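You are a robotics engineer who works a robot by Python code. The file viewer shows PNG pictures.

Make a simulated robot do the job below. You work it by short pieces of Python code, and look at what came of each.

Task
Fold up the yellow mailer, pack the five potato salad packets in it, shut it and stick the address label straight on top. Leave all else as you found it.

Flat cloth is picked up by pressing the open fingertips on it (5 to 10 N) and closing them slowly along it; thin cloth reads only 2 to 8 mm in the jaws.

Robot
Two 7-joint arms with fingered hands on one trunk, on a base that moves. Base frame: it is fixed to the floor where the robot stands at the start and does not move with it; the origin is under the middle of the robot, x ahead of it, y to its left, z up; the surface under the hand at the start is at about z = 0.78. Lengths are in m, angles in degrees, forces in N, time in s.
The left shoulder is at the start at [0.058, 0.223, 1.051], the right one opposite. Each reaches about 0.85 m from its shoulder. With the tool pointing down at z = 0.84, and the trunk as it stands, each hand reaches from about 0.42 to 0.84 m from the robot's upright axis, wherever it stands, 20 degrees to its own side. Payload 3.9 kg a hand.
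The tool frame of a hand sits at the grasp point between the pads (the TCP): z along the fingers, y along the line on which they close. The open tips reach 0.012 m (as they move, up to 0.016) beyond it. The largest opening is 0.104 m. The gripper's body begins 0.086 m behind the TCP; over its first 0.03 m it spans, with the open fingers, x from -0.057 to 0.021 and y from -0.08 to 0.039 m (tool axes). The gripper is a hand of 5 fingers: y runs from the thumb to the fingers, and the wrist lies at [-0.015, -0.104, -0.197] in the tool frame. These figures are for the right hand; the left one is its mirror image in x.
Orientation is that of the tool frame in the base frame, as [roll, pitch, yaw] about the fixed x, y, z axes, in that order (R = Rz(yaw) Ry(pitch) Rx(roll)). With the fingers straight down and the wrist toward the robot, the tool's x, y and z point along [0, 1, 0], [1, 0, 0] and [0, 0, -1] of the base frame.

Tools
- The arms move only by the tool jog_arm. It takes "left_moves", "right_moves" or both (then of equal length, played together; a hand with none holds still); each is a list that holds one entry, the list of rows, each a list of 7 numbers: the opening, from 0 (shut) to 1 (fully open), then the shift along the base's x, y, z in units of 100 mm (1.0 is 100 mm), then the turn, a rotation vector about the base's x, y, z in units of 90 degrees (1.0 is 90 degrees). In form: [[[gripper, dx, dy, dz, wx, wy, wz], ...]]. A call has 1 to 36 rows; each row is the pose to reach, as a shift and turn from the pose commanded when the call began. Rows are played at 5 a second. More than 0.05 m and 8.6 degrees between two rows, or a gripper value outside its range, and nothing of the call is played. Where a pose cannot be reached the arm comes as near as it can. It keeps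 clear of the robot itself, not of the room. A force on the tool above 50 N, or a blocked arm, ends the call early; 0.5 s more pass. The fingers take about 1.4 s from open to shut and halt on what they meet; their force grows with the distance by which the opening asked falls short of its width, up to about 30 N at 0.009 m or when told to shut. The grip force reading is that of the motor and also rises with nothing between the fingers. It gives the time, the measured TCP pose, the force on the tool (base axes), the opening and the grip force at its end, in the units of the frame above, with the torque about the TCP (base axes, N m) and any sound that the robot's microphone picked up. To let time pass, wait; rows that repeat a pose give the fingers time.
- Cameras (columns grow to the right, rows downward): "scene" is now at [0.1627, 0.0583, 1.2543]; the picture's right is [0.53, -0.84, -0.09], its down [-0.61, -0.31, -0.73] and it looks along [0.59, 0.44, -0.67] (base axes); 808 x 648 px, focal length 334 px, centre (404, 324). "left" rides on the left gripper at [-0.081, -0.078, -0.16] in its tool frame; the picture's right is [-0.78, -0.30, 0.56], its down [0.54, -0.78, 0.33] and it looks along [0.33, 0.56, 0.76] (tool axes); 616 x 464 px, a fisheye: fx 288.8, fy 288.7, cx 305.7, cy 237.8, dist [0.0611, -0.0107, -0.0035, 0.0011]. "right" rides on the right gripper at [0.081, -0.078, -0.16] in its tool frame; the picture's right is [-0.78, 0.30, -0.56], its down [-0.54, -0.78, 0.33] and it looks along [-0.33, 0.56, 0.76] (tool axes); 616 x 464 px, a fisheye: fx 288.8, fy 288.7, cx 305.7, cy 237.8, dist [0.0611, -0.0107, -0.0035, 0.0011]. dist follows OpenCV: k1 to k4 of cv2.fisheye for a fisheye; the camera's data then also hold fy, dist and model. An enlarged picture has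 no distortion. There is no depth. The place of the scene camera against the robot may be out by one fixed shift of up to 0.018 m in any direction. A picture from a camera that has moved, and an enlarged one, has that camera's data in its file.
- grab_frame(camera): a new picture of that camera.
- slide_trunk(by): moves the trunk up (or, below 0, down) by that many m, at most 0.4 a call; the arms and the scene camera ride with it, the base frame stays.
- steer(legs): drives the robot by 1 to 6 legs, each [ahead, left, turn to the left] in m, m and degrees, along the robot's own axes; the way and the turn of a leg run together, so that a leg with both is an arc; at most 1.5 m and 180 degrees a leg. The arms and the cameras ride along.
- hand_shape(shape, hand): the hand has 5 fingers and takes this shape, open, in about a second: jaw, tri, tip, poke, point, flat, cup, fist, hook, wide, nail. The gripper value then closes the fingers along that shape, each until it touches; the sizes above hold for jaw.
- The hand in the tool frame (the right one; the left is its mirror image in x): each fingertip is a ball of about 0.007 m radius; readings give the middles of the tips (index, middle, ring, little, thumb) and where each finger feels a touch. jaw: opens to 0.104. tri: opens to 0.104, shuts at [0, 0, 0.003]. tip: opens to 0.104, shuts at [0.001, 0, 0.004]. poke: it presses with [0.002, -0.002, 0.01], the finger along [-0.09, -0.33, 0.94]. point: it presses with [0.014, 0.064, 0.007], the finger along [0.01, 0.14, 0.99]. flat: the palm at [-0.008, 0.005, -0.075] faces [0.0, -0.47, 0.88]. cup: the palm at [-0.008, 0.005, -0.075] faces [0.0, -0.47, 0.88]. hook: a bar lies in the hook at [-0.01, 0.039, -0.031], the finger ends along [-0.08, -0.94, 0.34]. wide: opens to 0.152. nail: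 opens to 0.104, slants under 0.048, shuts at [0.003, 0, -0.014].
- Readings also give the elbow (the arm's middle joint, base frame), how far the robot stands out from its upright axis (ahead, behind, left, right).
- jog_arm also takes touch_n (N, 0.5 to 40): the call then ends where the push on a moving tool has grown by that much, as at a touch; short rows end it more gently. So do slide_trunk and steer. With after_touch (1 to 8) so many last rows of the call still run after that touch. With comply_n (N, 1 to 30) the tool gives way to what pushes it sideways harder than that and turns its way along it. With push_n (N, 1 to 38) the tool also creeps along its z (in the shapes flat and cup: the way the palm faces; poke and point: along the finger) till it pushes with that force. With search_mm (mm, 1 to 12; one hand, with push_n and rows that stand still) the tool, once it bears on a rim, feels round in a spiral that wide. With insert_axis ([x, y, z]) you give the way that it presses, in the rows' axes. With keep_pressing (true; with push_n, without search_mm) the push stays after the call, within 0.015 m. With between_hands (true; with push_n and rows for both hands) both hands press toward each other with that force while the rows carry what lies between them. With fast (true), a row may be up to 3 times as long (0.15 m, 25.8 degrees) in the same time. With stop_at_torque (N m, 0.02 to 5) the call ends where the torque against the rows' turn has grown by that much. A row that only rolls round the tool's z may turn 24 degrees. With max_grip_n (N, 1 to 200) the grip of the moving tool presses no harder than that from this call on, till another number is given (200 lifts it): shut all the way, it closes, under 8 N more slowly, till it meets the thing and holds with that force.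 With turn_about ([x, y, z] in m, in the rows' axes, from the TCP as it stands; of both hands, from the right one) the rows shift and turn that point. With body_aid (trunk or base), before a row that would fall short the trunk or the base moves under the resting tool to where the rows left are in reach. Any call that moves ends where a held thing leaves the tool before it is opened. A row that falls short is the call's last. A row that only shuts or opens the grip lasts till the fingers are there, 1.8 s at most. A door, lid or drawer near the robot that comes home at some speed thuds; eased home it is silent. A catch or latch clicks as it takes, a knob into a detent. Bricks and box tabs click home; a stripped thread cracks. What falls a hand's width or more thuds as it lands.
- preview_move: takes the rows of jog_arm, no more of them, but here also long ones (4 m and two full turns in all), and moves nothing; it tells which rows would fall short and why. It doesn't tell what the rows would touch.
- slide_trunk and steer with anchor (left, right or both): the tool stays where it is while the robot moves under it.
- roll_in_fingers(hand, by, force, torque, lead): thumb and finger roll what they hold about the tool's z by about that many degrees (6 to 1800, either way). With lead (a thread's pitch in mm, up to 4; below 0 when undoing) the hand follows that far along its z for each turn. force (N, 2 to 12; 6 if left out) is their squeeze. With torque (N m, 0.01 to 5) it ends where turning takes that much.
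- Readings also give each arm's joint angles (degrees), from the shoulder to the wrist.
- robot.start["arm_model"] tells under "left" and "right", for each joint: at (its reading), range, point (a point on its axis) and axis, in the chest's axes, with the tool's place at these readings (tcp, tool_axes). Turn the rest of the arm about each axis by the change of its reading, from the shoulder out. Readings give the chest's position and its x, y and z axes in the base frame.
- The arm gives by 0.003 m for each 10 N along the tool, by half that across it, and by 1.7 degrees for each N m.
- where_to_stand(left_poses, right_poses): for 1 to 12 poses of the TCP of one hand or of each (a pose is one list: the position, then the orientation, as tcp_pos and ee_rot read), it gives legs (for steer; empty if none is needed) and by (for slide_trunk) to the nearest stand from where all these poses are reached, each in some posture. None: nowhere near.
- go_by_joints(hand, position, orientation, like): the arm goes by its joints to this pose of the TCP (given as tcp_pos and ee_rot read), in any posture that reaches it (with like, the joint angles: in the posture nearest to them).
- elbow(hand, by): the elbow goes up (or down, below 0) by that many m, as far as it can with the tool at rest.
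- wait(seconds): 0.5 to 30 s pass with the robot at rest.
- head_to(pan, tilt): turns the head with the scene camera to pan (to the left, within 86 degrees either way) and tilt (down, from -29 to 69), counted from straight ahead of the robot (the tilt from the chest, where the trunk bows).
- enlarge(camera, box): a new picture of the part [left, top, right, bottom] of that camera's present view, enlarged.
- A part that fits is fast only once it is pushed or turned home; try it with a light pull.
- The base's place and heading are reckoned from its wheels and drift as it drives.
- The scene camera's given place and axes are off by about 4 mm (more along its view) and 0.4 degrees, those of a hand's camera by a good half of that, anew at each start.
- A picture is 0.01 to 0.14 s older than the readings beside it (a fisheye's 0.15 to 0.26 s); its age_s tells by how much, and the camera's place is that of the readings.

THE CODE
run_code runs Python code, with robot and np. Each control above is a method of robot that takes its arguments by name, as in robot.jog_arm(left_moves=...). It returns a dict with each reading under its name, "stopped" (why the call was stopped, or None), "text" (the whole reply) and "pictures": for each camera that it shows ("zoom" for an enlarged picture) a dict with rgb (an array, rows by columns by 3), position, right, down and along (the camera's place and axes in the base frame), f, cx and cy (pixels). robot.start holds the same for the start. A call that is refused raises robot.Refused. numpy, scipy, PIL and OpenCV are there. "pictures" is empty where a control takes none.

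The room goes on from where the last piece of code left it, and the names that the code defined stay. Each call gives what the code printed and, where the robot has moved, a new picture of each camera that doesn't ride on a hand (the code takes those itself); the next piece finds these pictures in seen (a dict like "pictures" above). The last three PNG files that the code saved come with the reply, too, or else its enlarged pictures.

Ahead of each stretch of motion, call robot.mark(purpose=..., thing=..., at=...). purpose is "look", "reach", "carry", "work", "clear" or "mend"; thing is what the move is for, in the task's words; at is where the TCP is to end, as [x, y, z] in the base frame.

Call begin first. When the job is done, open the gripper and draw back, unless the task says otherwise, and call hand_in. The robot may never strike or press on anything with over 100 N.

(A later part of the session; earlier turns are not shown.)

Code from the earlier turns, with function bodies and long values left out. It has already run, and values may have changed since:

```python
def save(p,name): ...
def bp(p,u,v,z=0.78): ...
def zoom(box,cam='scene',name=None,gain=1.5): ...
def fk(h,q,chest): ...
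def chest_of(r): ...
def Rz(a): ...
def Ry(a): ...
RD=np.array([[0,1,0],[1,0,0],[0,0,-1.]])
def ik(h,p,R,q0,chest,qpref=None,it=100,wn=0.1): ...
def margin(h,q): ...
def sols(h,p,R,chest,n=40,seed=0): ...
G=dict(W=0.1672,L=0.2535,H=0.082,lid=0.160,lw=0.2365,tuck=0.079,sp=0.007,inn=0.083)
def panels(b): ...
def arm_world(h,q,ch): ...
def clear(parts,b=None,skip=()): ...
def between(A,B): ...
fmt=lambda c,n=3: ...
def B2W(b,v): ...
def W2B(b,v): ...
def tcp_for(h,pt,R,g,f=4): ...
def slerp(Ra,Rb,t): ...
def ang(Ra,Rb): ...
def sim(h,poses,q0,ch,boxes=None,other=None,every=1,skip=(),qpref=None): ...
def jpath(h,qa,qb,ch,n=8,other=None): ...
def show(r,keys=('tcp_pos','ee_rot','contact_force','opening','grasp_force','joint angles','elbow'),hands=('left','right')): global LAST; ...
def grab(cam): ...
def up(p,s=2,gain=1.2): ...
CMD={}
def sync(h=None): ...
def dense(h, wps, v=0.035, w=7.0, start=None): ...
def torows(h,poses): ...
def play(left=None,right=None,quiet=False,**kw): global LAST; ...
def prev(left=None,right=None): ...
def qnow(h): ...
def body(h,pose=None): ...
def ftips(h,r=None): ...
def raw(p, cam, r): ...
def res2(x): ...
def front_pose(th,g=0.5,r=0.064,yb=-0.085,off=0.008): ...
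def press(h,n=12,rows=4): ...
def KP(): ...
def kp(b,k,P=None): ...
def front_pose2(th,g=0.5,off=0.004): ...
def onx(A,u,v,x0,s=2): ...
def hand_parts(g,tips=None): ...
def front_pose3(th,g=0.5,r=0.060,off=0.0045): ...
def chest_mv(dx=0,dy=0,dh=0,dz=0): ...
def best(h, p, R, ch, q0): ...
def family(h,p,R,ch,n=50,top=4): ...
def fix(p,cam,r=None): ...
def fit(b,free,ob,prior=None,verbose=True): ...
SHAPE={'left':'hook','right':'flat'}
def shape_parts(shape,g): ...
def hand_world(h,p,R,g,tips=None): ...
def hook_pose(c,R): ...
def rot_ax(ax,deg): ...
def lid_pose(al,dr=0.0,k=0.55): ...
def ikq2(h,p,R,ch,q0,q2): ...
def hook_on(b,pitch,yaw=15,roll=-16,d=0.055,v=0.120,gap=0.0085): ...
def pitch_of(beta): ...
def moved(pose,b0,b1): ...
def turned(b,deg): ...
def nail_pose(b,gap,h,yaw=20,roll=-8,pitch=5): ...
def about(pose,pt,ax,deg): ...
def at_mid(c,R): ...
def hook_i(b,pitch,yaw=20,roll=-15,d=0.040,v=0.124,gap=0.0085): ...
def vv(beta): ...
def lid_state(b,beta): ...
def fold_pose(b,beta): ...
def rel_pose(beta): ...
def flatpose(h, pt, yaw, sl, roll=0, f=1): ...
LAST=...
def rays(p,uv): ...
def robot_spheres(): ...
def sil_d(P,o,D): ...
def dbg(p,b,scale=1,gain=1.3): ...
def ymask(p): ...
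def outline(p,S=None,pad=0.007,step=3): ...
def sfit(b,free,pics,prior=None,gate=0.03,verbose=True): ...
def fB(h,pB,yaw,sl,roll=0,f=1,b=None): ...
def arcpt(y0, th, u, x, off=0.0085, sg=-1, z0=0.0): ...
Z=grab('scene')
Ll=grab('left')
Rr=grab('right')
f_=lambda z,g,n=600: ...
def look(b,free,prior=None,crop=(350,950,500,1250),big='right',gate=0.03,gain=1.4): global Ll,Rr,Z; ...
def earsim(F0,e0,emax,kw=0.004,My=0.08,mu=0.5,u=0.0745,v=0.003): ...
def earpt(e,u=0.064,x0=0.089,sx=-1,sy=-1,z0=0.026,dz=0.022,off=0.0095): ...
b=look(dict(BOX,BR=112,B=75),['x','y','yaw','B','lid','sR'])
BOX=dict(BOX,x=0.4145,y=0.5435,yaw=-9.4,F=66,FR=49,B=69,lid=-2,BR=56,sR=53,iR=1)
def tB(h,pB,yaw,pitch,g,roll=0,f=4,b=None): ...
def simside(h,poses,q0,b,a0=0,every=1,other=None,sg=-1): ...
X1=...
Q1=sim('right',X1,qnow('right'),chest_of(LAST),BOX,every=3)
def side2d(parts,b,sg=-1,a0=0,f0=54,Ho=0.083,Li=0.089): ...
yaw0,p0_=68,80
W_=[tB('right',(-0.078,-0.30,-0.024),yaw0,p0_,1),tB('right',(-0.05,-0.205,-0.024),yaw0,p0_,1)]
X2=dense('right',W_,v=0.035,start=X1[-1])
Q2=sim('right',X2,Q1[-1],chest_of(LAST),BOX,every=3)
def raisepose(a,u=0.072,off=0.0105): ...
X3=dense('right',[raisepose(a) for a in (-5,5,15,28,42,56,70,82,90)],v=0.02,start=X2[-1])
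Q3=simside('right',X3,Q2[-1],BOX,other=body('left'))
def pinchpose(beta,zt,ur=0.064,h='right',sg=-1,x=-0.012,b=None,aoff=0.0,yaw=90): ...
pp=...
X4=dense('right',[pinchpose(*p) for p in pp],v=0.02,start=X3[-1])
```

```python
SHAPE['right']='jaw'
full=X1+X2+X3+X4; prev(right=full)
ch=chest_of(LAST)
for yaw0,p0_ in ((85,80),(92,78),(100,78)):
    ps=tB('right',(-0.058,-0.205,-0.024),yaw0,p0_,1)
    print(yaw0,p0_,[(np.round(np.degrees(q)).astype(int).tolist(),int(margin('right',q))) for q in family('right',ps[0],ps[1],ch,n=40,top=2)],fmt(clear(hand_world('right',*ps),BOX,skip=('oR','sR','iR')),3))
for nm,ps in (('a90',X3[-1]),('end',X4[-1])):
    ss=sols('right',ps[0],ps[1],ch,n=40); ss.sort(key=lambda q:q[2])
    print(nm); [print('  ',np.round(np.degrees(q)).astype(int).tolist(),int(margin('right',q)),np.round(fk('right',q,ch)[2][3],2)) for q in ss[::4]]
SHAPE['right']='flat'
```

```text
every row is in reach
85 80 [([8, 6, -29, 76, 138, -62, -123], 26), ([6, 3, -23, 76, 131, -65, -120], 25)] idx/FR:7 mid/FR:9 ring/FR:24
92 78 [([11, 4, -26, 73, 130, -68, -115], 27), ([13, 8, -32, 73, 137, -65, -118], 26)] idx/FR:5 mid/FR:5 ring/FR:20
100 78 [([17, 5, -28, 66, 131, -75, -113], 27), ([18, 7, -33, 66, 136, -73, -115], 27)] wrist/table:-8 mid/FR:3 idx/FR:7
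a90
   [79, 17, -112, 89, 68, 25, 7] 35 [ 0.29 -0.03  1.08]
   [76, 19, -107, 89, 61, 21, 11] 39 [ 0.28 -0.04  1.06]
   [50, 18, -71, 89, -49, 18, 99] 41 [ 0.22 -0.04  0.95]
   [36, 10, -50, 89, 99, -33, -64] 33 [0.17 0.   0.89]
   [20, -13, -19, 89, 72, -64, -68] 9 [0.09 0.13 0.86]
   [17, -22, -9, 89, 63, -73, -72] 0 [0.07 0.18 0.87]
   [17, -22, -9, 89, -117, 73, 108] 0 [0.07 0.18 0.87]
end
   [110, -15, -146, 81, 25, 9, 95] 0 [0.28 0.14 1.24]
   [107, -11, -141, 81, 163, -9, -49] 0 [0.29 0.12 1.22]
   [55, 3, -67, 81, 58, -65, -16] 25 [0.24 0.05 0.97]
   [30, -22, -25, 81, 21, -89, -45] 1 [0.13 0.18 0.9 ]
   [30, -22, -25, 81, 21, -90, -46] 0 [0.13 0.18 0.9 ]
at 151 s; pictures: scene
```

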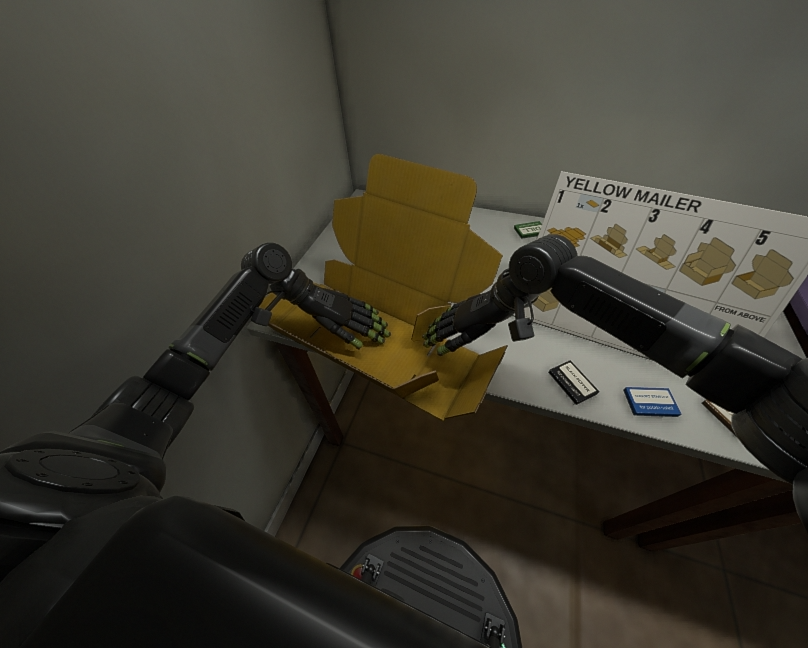

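```python
SHAPE['right']='flat'
X1=dense('right',[fB('right',(0.022,-0.165,0.07),98,38),fB('right',(-0.01,-0.235,0.102),98,24),fB('right',(-0.04,-0.262,0.112),100,4)],v=0.035)
Q1=sim('right',X1,qnow('right'),chest_of(LAST),BOX,every=3)
SHAPE['right']='jaw'
yaw0,p0_=88,78
W_=[tB('right',(-0.072,-0.335,0.02),100,52,1),tB('right',(-0.07,-0.29,-0.024),92,p0_,1),tB('right',(-0.06,-0.205,-0.024),yaw0,p0_,1)]
X2=dense('right',W_,v=0.035,start=X1[-1]); Q2=sim('right',X2,Q1[-1],chest_of(LAST),BOX,every=2)
def raisepose(a,u=0.072,off=0.0105):
    return tB('right',arcpt(-0.1265,a,u,np.interp(a,[0,30,90],[-0.06,-0.052,-0.012]),off=off),np.interp(a,[0,30,90],[yaw0,90,92]),np.interp(a,[0,35,90],[p0_,p0_-6,52]),1)
X3=dense('right',[raisepose(a) for a in (-5,5,15,28,42,56,70,82,90)],v=0.02,start=X2[-1]); Q3=simside('right',X3,Q2[-1],BOX,other=body('left'),every=2)
X4=dense('right',[pinchpose(*p) for p in pp],v=0.02,start=X3[-1]); Q4=simside('right',X4,Q3[-1],BOX,other=body('left'),every=3)
SHAPE['right']='flat'
```

```text
0 [0.412 0.296 0.846] e0 [ 75  17 -82  84  84 -68 -28] m40 | ring/BR:-7 lit/BR:1 mid/BR:3 idx/BR:21
3 [0.367 0.232 0.86 ] e0 [ 68  37 -77 104  87 -60 -29] m40 | idx/iR:33 lit/iR:33 mid/iR:35 ring/iR:38
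6 [0.333 0.206 0.846] e0 [ 54  49 -70 109 103 -47 -51] m35 | mid/iR:30 idx/iR:31 ring/iR:32 lit/iR:37
7 [0.323 0.204 0.839] e0 [ 48  51 -66 108 112 -44 -64] m36 | mid/iR:31 ring/iR:34 idx/iR:35 lit/iR:41
0 [0.314 0.218 0.842] e0 [ 42  50 -63 107 119 -43 -72] m37 | mid/iR:19 ring/iR:20 idx/iR:23 lit/iR:37
2 [0.297 0.246 0.848] e0 [ 31  46 -55 105 132 -43 -89] m32 | mid/iR:25 idx/iR:27 ring/iR:28 lit/iR:42
4 [0.291 0.265 0.843] e0 [  20   39  -47   99  143  -49 -105] m21 | mid/iR:28 idx/iR:30 ring/iR:31 lit/iR:41
6 [0.297 0.274 0.826] e0 [  13   29  -41   88  151  -59 -119] m13 | mid/iR:18 idx/iR:19 ring/iR:21 lit/iR:30
8 [0.308 0.307 0.818] e0 [  12   21  -40   80  153  -62 -125] m11 | mid/iR:7 idx/iR:8 ring/iR:10 lit/iR:14
10 [0.324 0.361 0.818] e0 [  14   14  -42   76  151  -57 -128] m13 | lit/iR:-11 ring/iR:-10 idx/iR:-10 mid/iR:-9
0 a5 f109(mid) beta67 e0 [  15   13  -42   77  150  -55 -127] m14 | palm/table:33 wrist/table:35 fore/table:39 | other 170
2 a20 f90(mid) beta70 e0 [  17   16  -44   84  149  -49 -122] m15 | wrist/table:30 fore/table:34 thumb/table:40 | other 174
4 a37 f72(mid) beta70 e0 [  21   18  -48   88  146  -42 -115] m18 | wrist/table:35 fore/table:39 thumb/table:43 | other 166
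6 a50 f61(mid) beta69 e0 [  27   19  -52   90  143  -35 -108] m21 | thumb/table:48 wrist/table:50 fore/table:54 | other 158
8 a63 f54(-) beta63 e0 [  34   20  -58   91  140  -29 -100] m24 | thumb/table:55 thumb/base:64 wrist/table:71 | other 147
10 a82 f54(-) beta44 e0 [ 46  19 -68  90 137 -22 -89] m27 | thumb/base:64 thumb/table:65 thumb/F:83 | other 130
11 a90 f54(-) beta36 e0 [ 51  18 -72  88 136 -20 -85] m28 | thumb/base:64 thumb/table:67 thumb/F:87 | other 122
0 a90 f54(-) beta36 e0 [ 56  19 -79  89 134 -15 -79] m30 | thumb/base:63 thumb/table:66 thumb/F:86 | other 121
3 a90 f71(mid) beta19 e0 [  80   16 -106   90  136   -3  -60] m28 | thumb/base:60 thumb/table:63 thumb/F:85 | other 95
6 a90 f94(mid) beta-3 e0 [  95    6 -122   88  144   -1  -50] m20 | thumb/base:53 thumb/table:56 lit/lid:80 | other 74
9 a90 f134(mid) beta-44 e0 [ 104   -7 -134   81  151   -7  -42] m13 | thumb/base:33 thumb/table:35 mid/base:37 | other 52
12 a89 f175(mid) beta-85 e0 [ 106  -10 -139   81  152  -10  -39] m8 | mid/base:16 idx/base:16 thumb/base:19 | other 71
at 151 s; pictures: none, as the robot has not moved
```

```python
robot.mark(purpose='reach',thing='mailer (right side wall)',at=[float(v) for v in X2[-1][0]])
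r=play(right=X1)
r=robot.hand_shape(shape='jaw',hand='right'); LAST=r; SHAPE['right']='jaw'; print(r['stopped'],r['right_opening'],r.get('left_still pressing with'))
X2=dense('right',W_,v=0.035)
r=play(right=X2)
b=look(BOX,None)
```

```text
t 153.0 stopped: None
  right tcp_pos [0.3235, 0.2008, 0.8359] ee_rot [156.8, 0.4, -179.6] contact [-0.2, 0.1, 0.5] opening 0.0 grasp_f 0.0 joint a [47.5, 51.4, -66.0, 107.9, 111.0, -44.6, -62.9] elbow [0.1394, -0.195, 1.0083]
  > left_touch: [-, [0.0106, 0.1064, -0.0161], -, -, -]
  > right joints allow a turn about the tool's z of: [20.0, -160.0]
None 0.0974 18
t 156.7 stopped: None
  right tcp_pos [0.3237, 0.3587, 0.82] ee_rot [102.7, 0.9, 168.2] contact [-3.7, -3.8, 12.9] opening 0.0938 grasp_f 0.0 joint a [10.7, 9.5, -32.8, 76.8, 139.2, -60.0, -121.3] elbow [0.0416, 0.0065, 0.8402]
  > left_touch: [-, [0.0112, 0.1054, -0.016], -, -, -]
  > right_touch: [[0.0094, 0.0361, -0.0481], -, -, [-0.045, 0.0358, -0.0473], -]
  > right joints allow a turn about the tool's z of: [110.0, -100.0]
left [[0.002, -0.021, 0.011], [0.027, -0.019, 0.005], [0.043, -0.003, 0.009], [0.053, 0.026, 0.023], [-0.042, 0.002, 0.033]]
right [[-0.066, -0.182, 0.093], [-0.048, -0.18, 0.095], [-0.032, -0.185, 0.095], [-0.018, -0.206, 0.099], [-0.059, -0.209, -0.02]]
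at 157 s; pictures: scene, a.png, b.png
```

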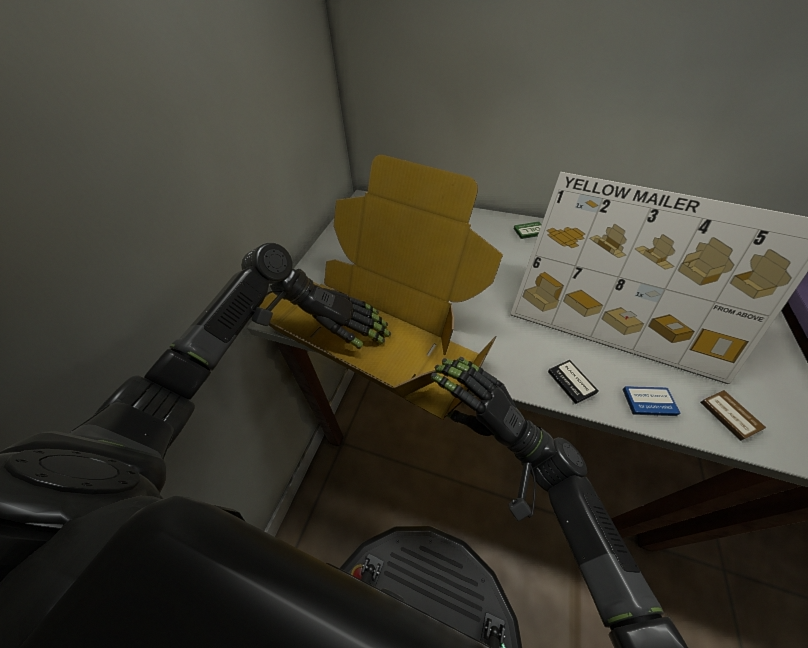

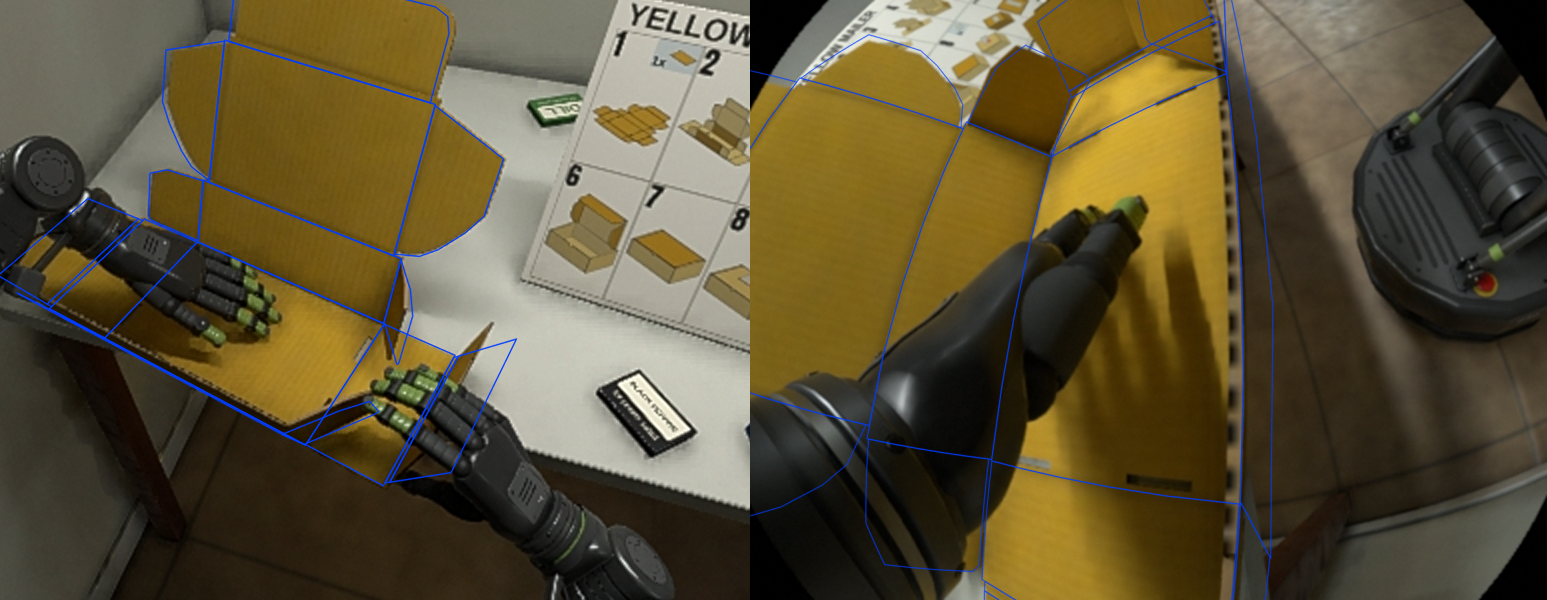

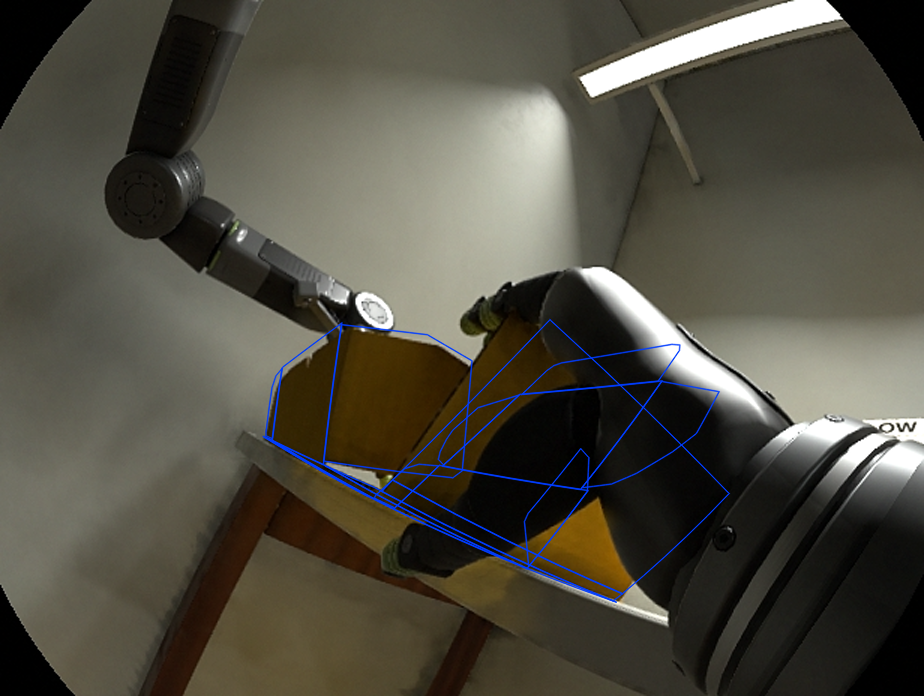

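```python
X3=dense('right',[raisepose(2,u=0.079),raisepose(9,u=0.076),raisepose(18,u=0.073),raisepose(30),raisepose(42),raisepose(55)],v=0.016)
robot.mark(purpose='work',thing='mailer (raise the right wall)',at=[float(v) for v in X3[-1][0]])
r=play(right=X3); print(r['left_contact_force'],r.get('left_still pressing with'))
b=look(dict(BOX,oR=55,sR=40,FR=68,BR=70,F=62),None)
```

```text
t 159.2 stopped: None
  right tcp_pos [0.3552, 0.3984, 0.8891] ee_rot [116.1, 0.0, 171.0] contact [-1.0, -1.4, -0.7] opening 0.0927 grasp_f 0.1 joint a [24.8, 15.9, -45.4, 91.4, 126.8, -37.2, -94.4] elbow [0.1102, -0.0251, 0.8705]
  > left_touch: [-, [0.0105, 0.1073, -0.0157], -, -, -]
  > right_touch: [-, -, -, -, [-0.0002, -0.0522, 0.0036]]
  > right joints allow a turn about the tool's z of: [80.0, -320.0]
[-2.3, -6.2, 16.8] 18
left [[0.003, -0.02, 0.01], [0.029, -0.02, 0.005], [0.044, -0.002, 0.009], [0.054, 0.027, 0.022], [-0.041, 0.003, 0.033]]
right [[-0.041, -0.126, 0.157], [-0.024, -0.122, 0.158], [-0.008, -0.127, 0.159], [0.008, -0.145, 0.165], [-0.035, -0.178, 0.054]]
at 159 s; pictures: scene, a.png, b.png
```

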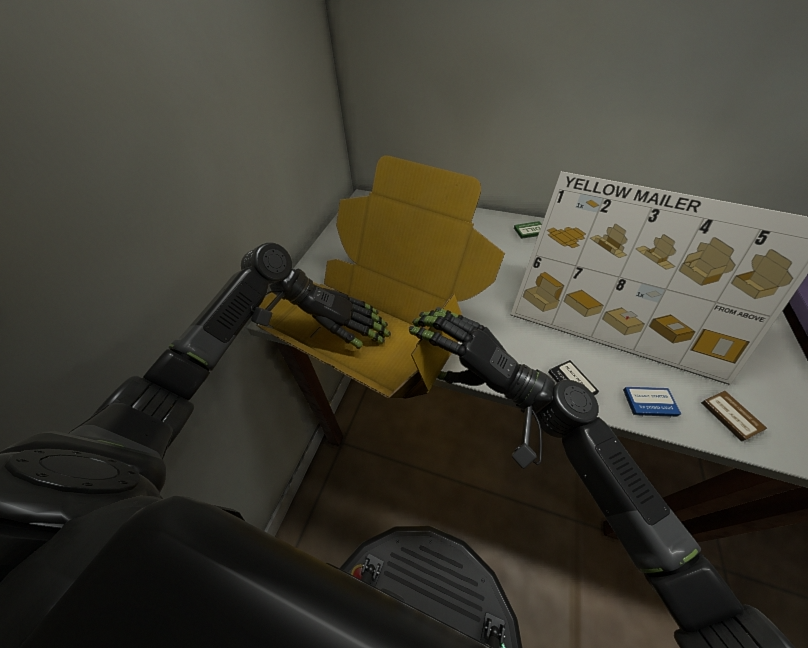

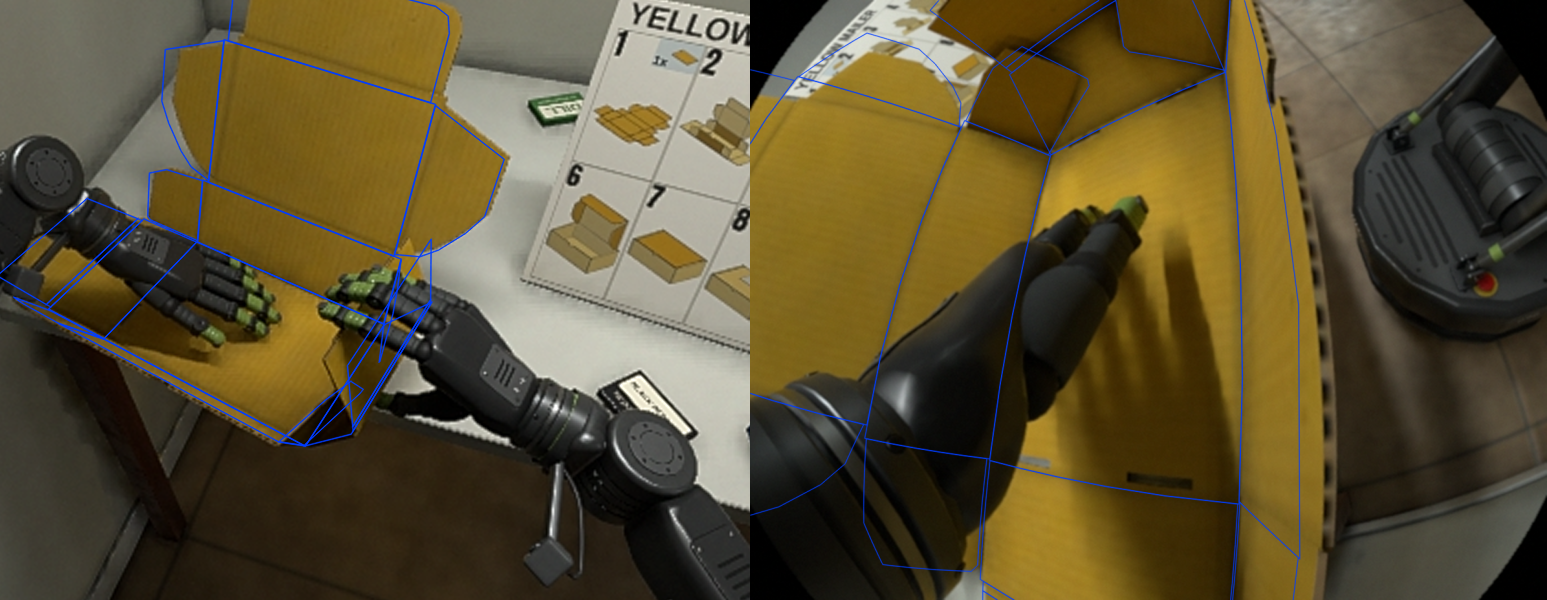

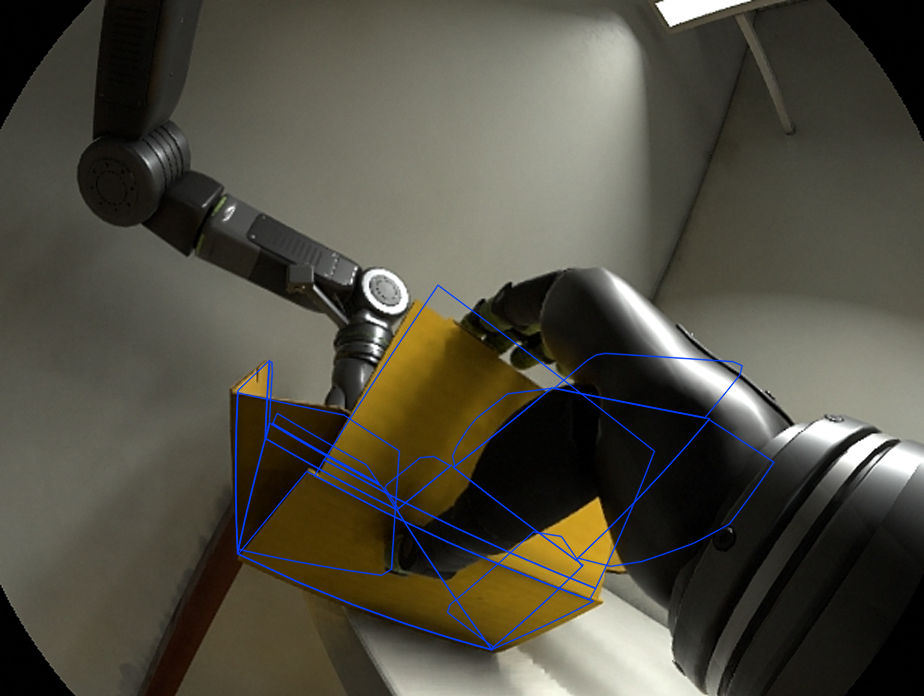

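```python
X4=dense('right',[raisepose(68),raisepose(80),raisepose(90),pinchpose(34,0.07,0.082,yaw=92),pinchpose(24,0.068,0.075,yaw=92)],v=0.016)
robot.mark(purpose='work',thing='mailer (raise the right wall)',at=[float(v) for v in X4[-1][0]])
r=play(right=X4); print(r['left_contact_force'],r.get('left_still pressing with'))
b=look(dict(BOX,oR=90,sR=62,iR=4,FR=100,BR=100,F=62,B=65),None)
z1=zoom([150,0,400,150],'left'); save(f_(z1,2.0,900),'c.png')
```

```text
t 161.7 stopped: None
  right tcp_pos [0.3882, 0.444, 0.8801] ee_rot [144.9, 0.2, 172.4] contact [-2.0, -5.5, 5.8] opening 0.0843 grasp_f 28.4 joint a [64.9, 17.8, -85.0, 89.3, 100.9, -17.7, -39.8] elbow [0.2609, -0.0329, 1.0114]
  > left_touch: [-, [0.0112, 0.1062, -0.0153], -, -, -]
  > right_touch: [[0.0077, 0.0467, -0.007], [-0.0115, 0.0468, -0.0066], [-0.0268, 0.0458, -0.006], [-0.0414, 0.0447, -0.0091], [0.0013, -0.0487, 0.0046]]
  > right joints allow a turn about the tool's z of: [0.0, -150.0]
[-2.5, -7.0, 18.2] 18
left [[0.003, -0.02, 0.01], [0.029, -0.02, 0.005], [0.045, -0.002, 0.009], [0.054, 0.027, 0.022], [-0.041, 0.003, 0.033]]
right [[-0.017, -0.059, 0.123], [0.0, -0.061, 0.12], [0.016, -0.061, 0.126], [0.032, -0.072, 0.135], [-0.008, -0.145, 0.063]]
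at 162 s; pictures: scene, a.png, b.png, c.png
```

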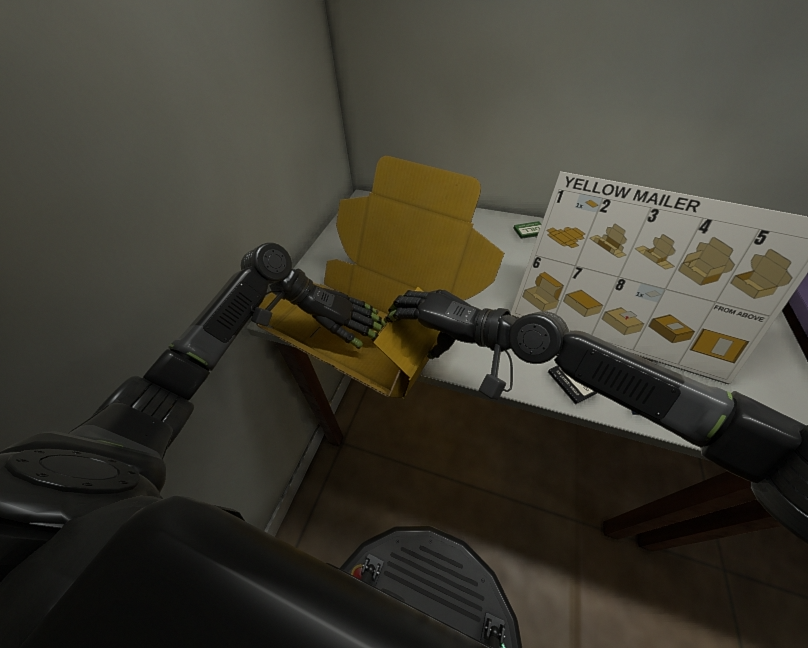

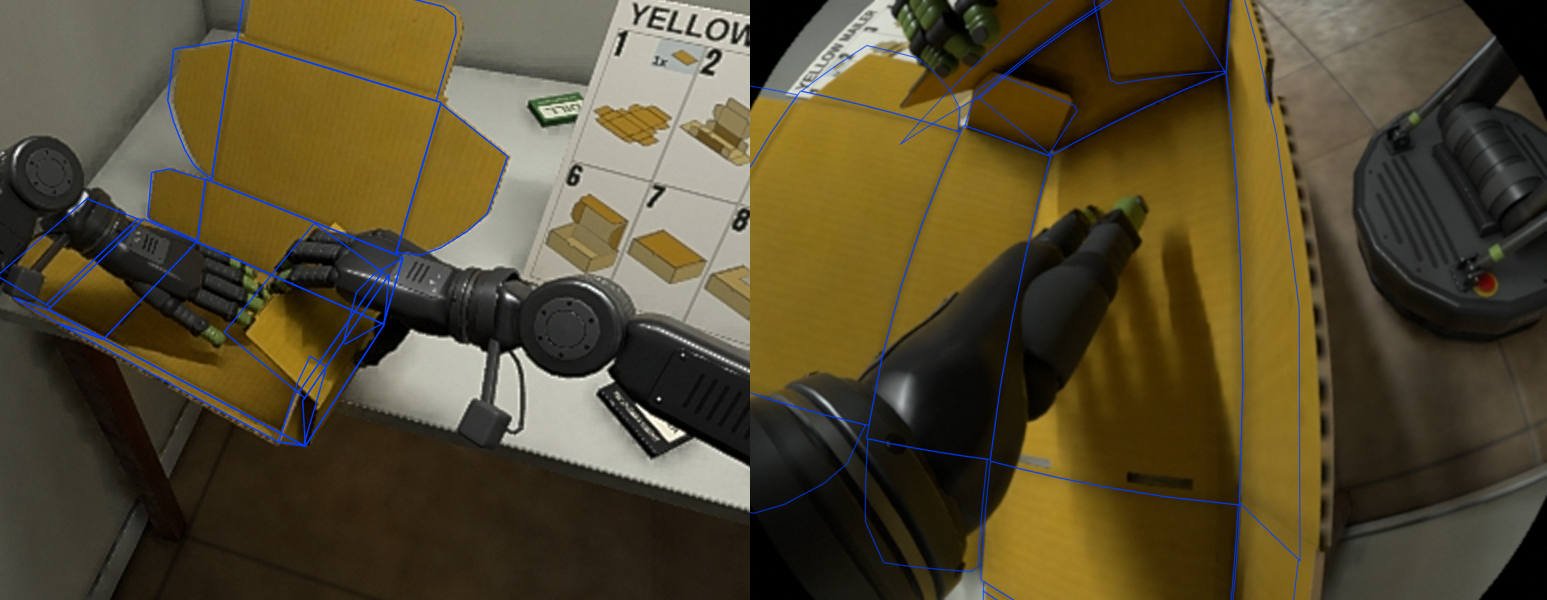

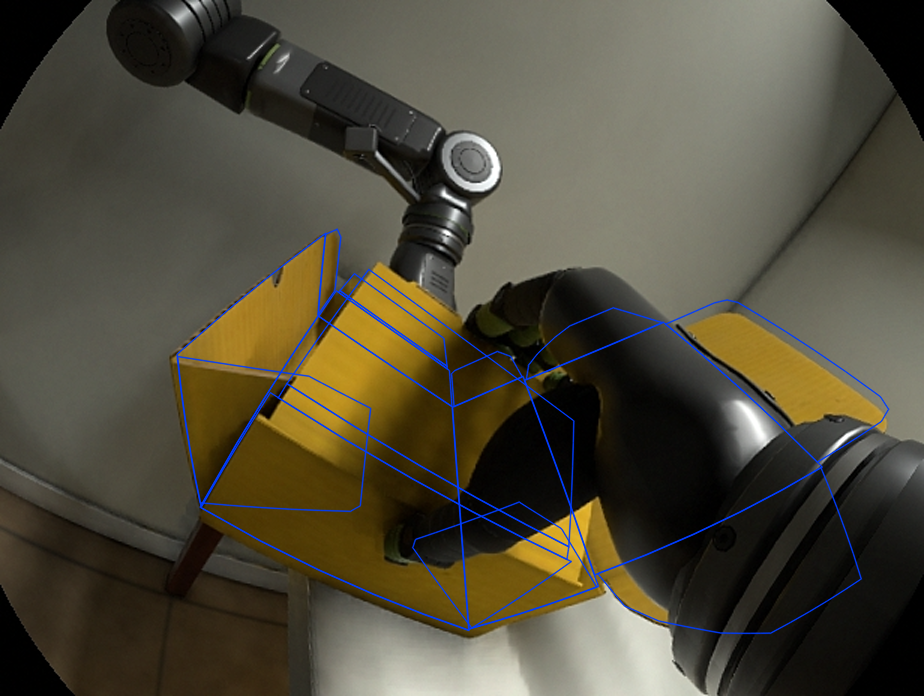

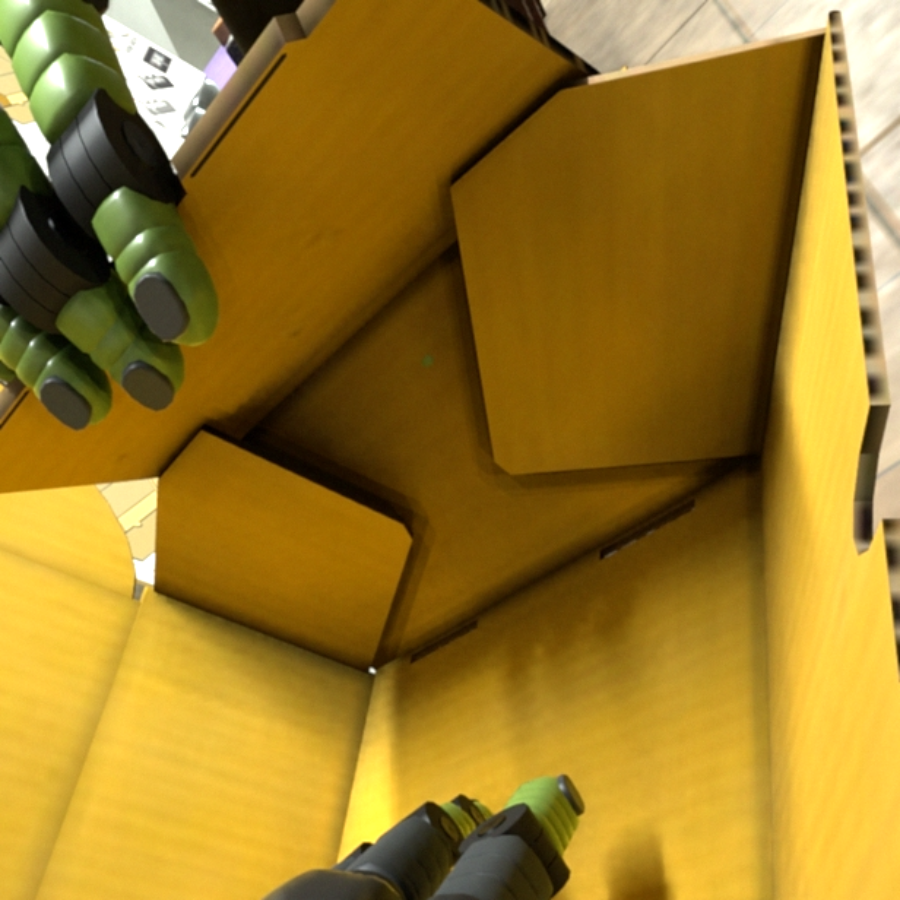

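```python
b=fit(dict(BOX,oR=85,sR=58,iR=4,FR=100,BR=100,F=60,B=63),['x','y','yaw','oR','sR','F'],[(Rr,1.5,{'oRF':(256,416),'bFR':(201,507),'bBR':(467,636),'oRB':(603,592),'iRF':(378,263),'FtR':(171,358),'FtL':(316,243)}),(Ll,797/616,{'bBR':(1050-750,154),'bFR':(1226-750,72)})],prior={'x':4,'y':4,'yaw':1})
P_=panels(b)
for k in ('iLF','iLB'): X=kp(b,k); print(k,np.round(X,3),'gap to room wall %.3f'%(0.825+0.076*X[0]-X[1]))
z2=zoom([215,270,315,370],'scene'); z3=zoom([170,120,280,230],'right')
save(np.hstack([f_(z2,1.8,650),f_(z3,1.8,650)]),'a.png')
```

```text
fit {'x': '0.4167±1.1', 'y': '0.5411±0.8', 'yaw': '-10.1±0.4', 'oR': '78.3±1.2', 'sR': '63.1±1.3', 'F': '57.4±1.8'}
  res mm oRF:1.3 bFR:1.1 bBR:2.0 oRB:9.9 iRF:2.0 FtR:3.2 FtL:9.0 bBR:0.8 bFR:1.3
iLF [0.395 0.847 0.783] gap to room wall 0.008
iLB [0.543 0.821 0.783] gap to room wall 0.046
at 162 s; pictures: a.png
```

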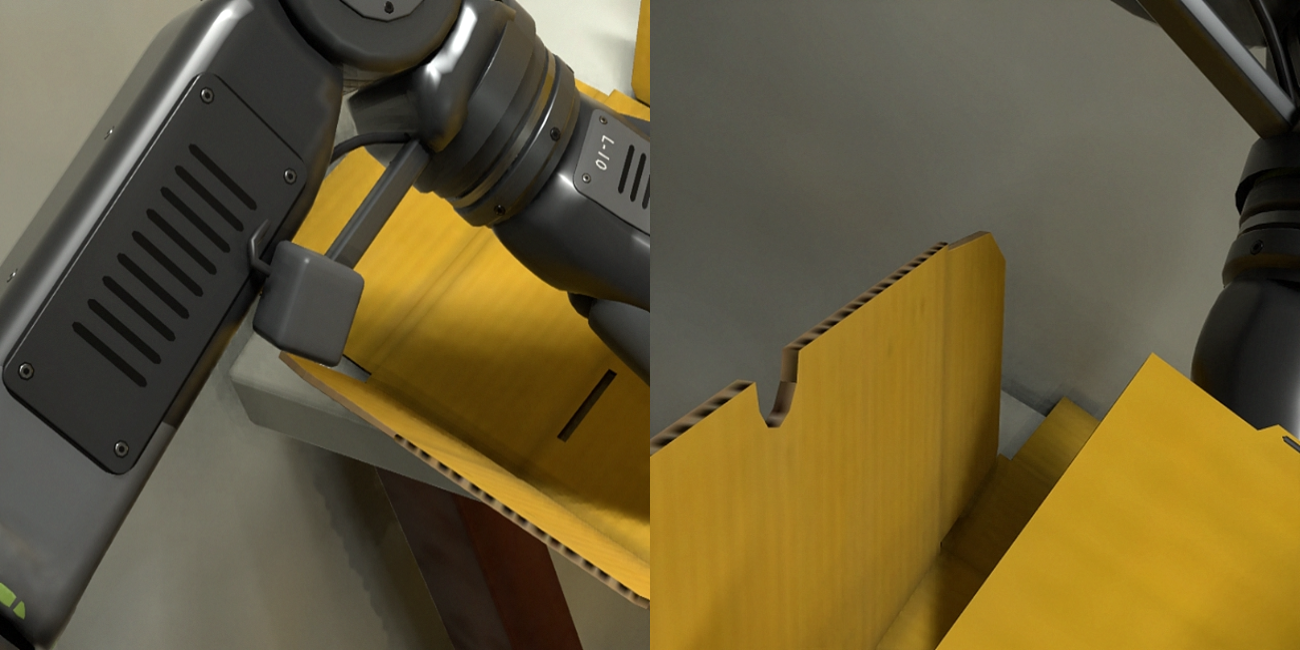

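```python
BOX=dict(BOX,x=0.4167,y=0.5411,yaw=-10.1,oR=90,sR=52,iR=2,FR=97,BR=97,F=58,B=63)
th=W2B(BOX,ftips('right')[4]); print(np.round(th,4),CMD['right'][2])
W_=[tB('right',(th[0],th[1]+0.001,th[2]),92,38,0.95)+(2,),tB('right',(-0.01,-0.139,0.066),92,48,0.95)+(2,),tB('right',(-0.012,-0.1355,0.068),92,57,0.85)+(2,),tB('right',(-0.012,-0.1355,0.068),92,59,0.68)+(2,)]
X5=dense('right',W_)
simside('right',X5,qnow('right'),BOX,every=2)
robot.mark(purpose='mend',thing='mailer (right side wall)',at=[float(v) for v in X5[-1][0]])
r=play(right=X5); print(r['left_contact_force'],r.get('left_still pressing with'))
b=look(BOX,None)
z1=zoom([150,0,400,150],'left'); save(f_(z1,2.0,700),'c.png')
```

```text
[-0.0093 -0.1426  0.0632] 0.7486327912610395
0 a89 f68(mid) beta24 e0 [ 62  17 -82  89 104 -18 -45] m40 | thumb/base:58 thumb/table:61 thumb/F:88
2 a87 f61(mid) beta32 e0 [ 54  18 -74  88 110 -20 -57] m41 | thumb/base:58 thumb/table:59 thumb/F:89
4 a90 f54(-) beta36 e0 [ 42  15 -60  87 119 -27 -77] m38 | thumb/base:59 thumb/table:62 thumb/F:89
6 a91 f54(-) beta35 e0 [ 36  13 -53  85 123 -33 -87] m36 | thumb/base:60 thumb/table:63 wrist/table:77
7 a91 f54(-) beta35 e0 [ 34  13 -52  84 125 -34 -89] m36 | thumb/base:60 thumb/table:63 wrist/table:70
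t 164.0 stopped: None
  right tcp_pos [0.3858, 0.4273, 0.8916] ee_rot [122.5, 0.1, 171.4] contact [-0.2, -6.0, 9.6] opening 0.0906 grasp_f 4.3 joint a [34.9, 13.9, -52.2, 86.0, 121.9, -32.9, -85.6] elbow [0.1597, -0.0141, 0.8929]
  > left_touch: [-, [0.0107, 0.106, -0.0151], -, -, -]
  > right_touch: [[0.0066, 0.0469, -0.0095], -, [-0.0279, 0.0467, -0.0074], [-0.0422, 0.0493, -0.0092], [-0.0001, -0.0546, 0.0056]]
  > right joints allow a turn about the tool's z of: [70.0, -150.0]
[-2.0, -6.7, 18.0] 18
left [[0.0, -0.02, 0.01], [0.025, -0.018, 0.003], [0.041, -0.002, 0.009], [0.051, 0.028, 0.022], [-0.044, 0.002, 0.033]]
right [[-0.018, -0.085, 0.151], [-0.0, -0.088, 0.148], [0.016, -0.09, 0.151], [0.031, -0.103, 0.158], [-0.009, -0.147, 0.058]]
at 164 s; pictures: scene, a.png, b.png, c.png
```

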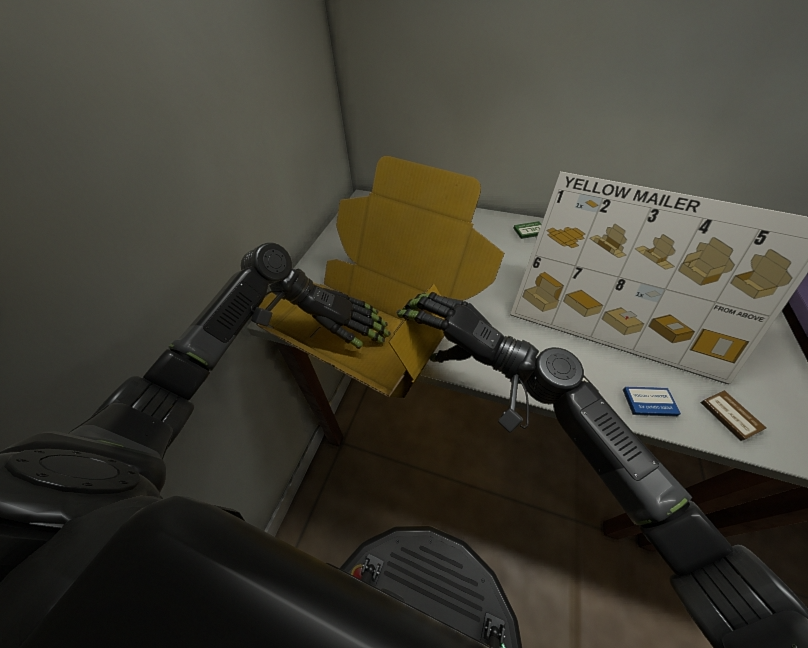

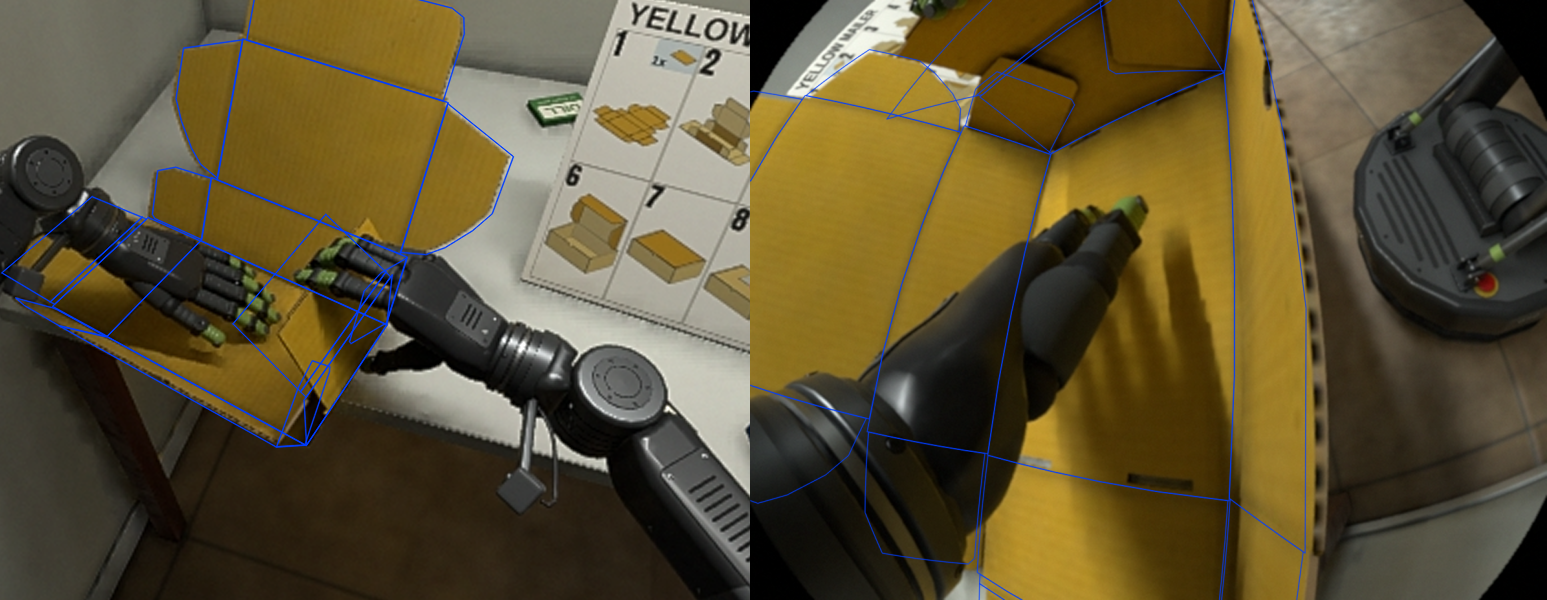

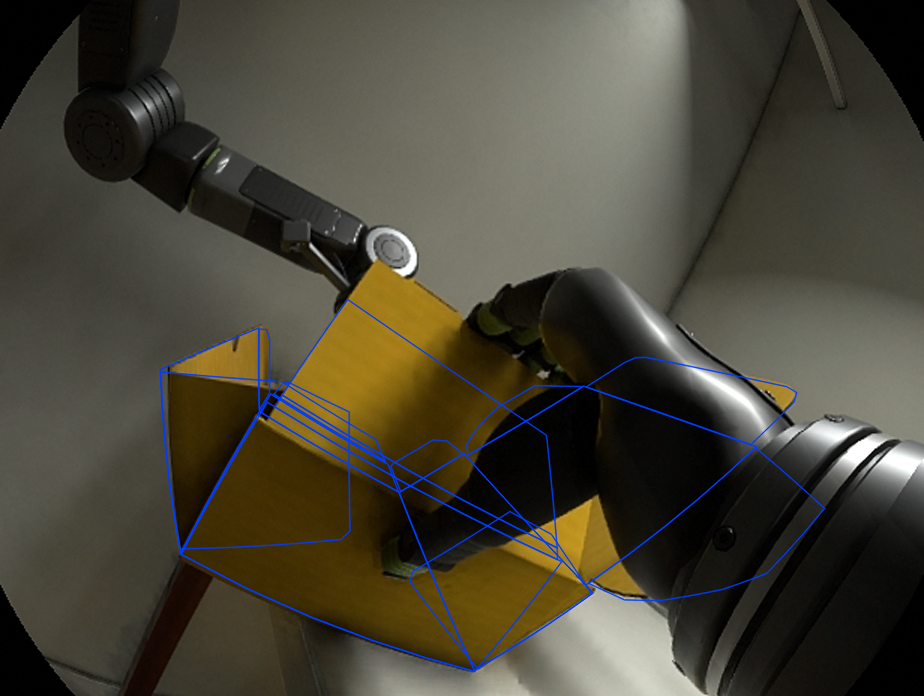

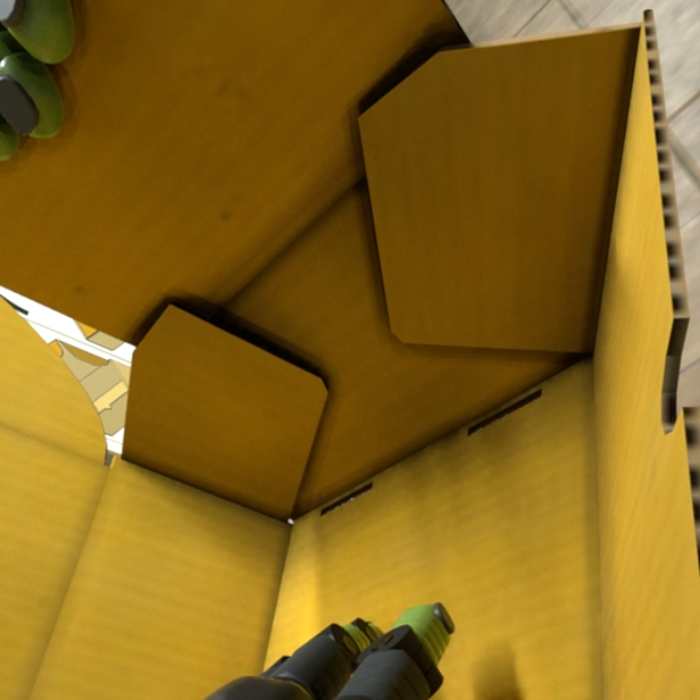

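```python
BOX=dict(BOX,oR=86,sR=33,FR=90,BR=90,F=58,B=64,lid=-2)
sync('left'); p0,R0,_=CMD['left']; nrm=R0@np.array([0,-0.47,0.88])
def wingpose(B,g=0.6,pitch=12,yaw=5,yB=0.152,ov=0.022,gap=0.0):
    t=np.radians(B); r_=0.222-ov; c=np.array([0.083+r_*np.cos(t)+(0.0105+gap)*np.sin(t),yB,r_*np.sin(t)-(0.0105+gap)*np.cos(t)])
    return tB('left',c,yaw,pitch,g,f=0)
L1=dense('left',[(p0-0.028*nrm,R0,1.0,2),fB('left',(0.02,0.02,0.09),-58,24),fB('left',(0.035,0.075,0.17),-38,18)],v=0.035)
Q1=sim('left',L1,qnow('left'),chest_of(LAST),BOX,every=2,other=body('right'),skip=('base',))
SHAPE['left']='jaw'
w0=wingpose(64,g=0.75,gap=0.012)
up_=(w0[0]+[0.004,0,0.05],w0[1],0.75)
L2=dense('left',[(np.array([0.50,0.672,1.01]),slerp(L1[-1][1],w0[1],0.6),0.8),up_,w0],v=0.035,start=L1[-1])
Q2=sim('left',L2,Q1[-1],chest_of(LAST),BOX,every=1)
Bs=[66,71,76,81,86,91]
L3=[wingpose(B,g=0.75,pitch=np.interp(B,[64,91],[12,15])) for B in Bs]
Q3=sim('left',L3,Q2[-1],chest_of(LAST),[dict(BOX,B=B) for B in Bs],every=1)
SHAPE['left']='flat'
```

```text
0 [0.399 0.611 0.781] e0 [ 23  43  -9  83  79 -87 -69] m28 | mid/table:7 idx/table:12 ring/table:14 lit/table:22 | other idx/thumb:108
2 [0.398 0.619 0.812] e0 [ 23  45  -6  86  81 -88 -66] m27 | mid/table:41 idx/table:46 ring/table:47 fore/wall:48 | other idx/mid:102
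4 [0.392 0.648 0.85 ] e0 [ 22  49   0  87  86 -90 -64] m25 | fore/wall:31 upper/wall:31 wrist/wall:38 thumb/F:70 | other idx/mid:101
6 [0.391 0.666 0.896] e0 [ 16  52  10  94  88 -86 -51] m29 | fore/wall:16 upper/wall:16 wrist/wall:17 ring/lid:96 | other idx/mid:122
7 [0.39  0.675 0.92 ] e0 [ 13  53  14  97  88 -83 -45] m32 | wrist/wall:9 fore/wall:11 upper/wall:11 palm/wall:85 | other idx/mid:143
0 [0.412 0.675 0.938] e0 [ 18  53  11  97  85 -82 -38] m33 | fore/wall:11 upper/wall:11 wrist/wall:18 thumb/FL:82
1 [0.434 0.674 0.956] e0 [ 23  53   8  96  81 -80 -32] m35 | fore/wall:13 upper/wall:13 wrist/wall:28 palm/wall:93
2 [0.456 0.673 0.974] e0 [ 29  53   4  95  77 -80 -26] m35 | fore/wall:16 upper/wall:16 wrist/wall:39 ring/wL:90
3 [0.478 0.673 0.992] e0 [ 35  53   0  94  72 -79 -20] m36 | fore/wall:21 upper/wall:21 wrist/wall:50 ring/wL:82
4 [0.5   0.672 1.01 ] e0 [ 41  51  -4  92  67 -80 -14] m35 | fore/wall:28 upper/wall:28 wrist/wall:63 ring/wL:74
5 [0.53  0.671 1.006] e0 [ 45  48  -8  88  60 -77  -9] m38 | fore/wall:42 upper/wall:42 mid/wL:48 ring/wL:50
6 [0.56  0.669 1.001] e0 [ 49  45 -12  84  53 -75  -5] m40 | idx/wL:23 mid/wL:25 ring/wL:31 idx/lid:32
7 [0.59  0.668 0.997] e0 [ 53  41 -15  79  46 -73   0] m42 | idx/wL:14 mid/wL:19 ring/wL:28 idx/lid:29
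8 [0.588 0.668 0.972] e0 [ 50  41 -15  79  46 -71   0] m44 | idx/wL:-2 mid/wL:1 ring/wL:6 lit/wL:23
9 [0.586 0.668 0.947] e0 [ 47  41 -14  79  45 -68  -1] m47 | idx/wL:-9 mid/wL:-7 ring/wL:-3 lit/wL:2
0 [0.57  0.671 0.955] e0 [ 44  43 -13  84  46 -69   1] m46 | idx/wL:-9 mid/wL:-8 ring/wL:-8 lit/wL:7
1 [0.554 0.673 0.962] e0 [ 41  45 -11  88  48 -70   2] m45 | mid/wL:-9 ring/wL:-8 idx/wL:-8 lit/wL:7
2 [0.538 0.676 0.967] e0 [ 38  47  -9  92  49 -70   4] m45 | mid/wL:-8 ring/wL:-8 idx/wL:-8 lit/wL:7
3 [0.521 0.679 0.971] e0 [ 35  49  -6  96  50 -71   5] m44 | idx/wL:-9 mid/wL:-8 ring/wL:-8 lit/wL:7
4 [0.504 0.682 0.973] e0 [ 31  51  -3 100  51 -70   6] m44 | mid/wL:-9 idx/wL:-8 ring/wL:-7 lit/wL:7
5 [0.487 0.685 0.974] e0 [ 26  53   0 103  53 -70   7] m41 | idx/wL:-9 mid/wL:-8 ring/wL:-6 lit/wL:7
at 164 s; pictures: none, as the robot has not moved
```

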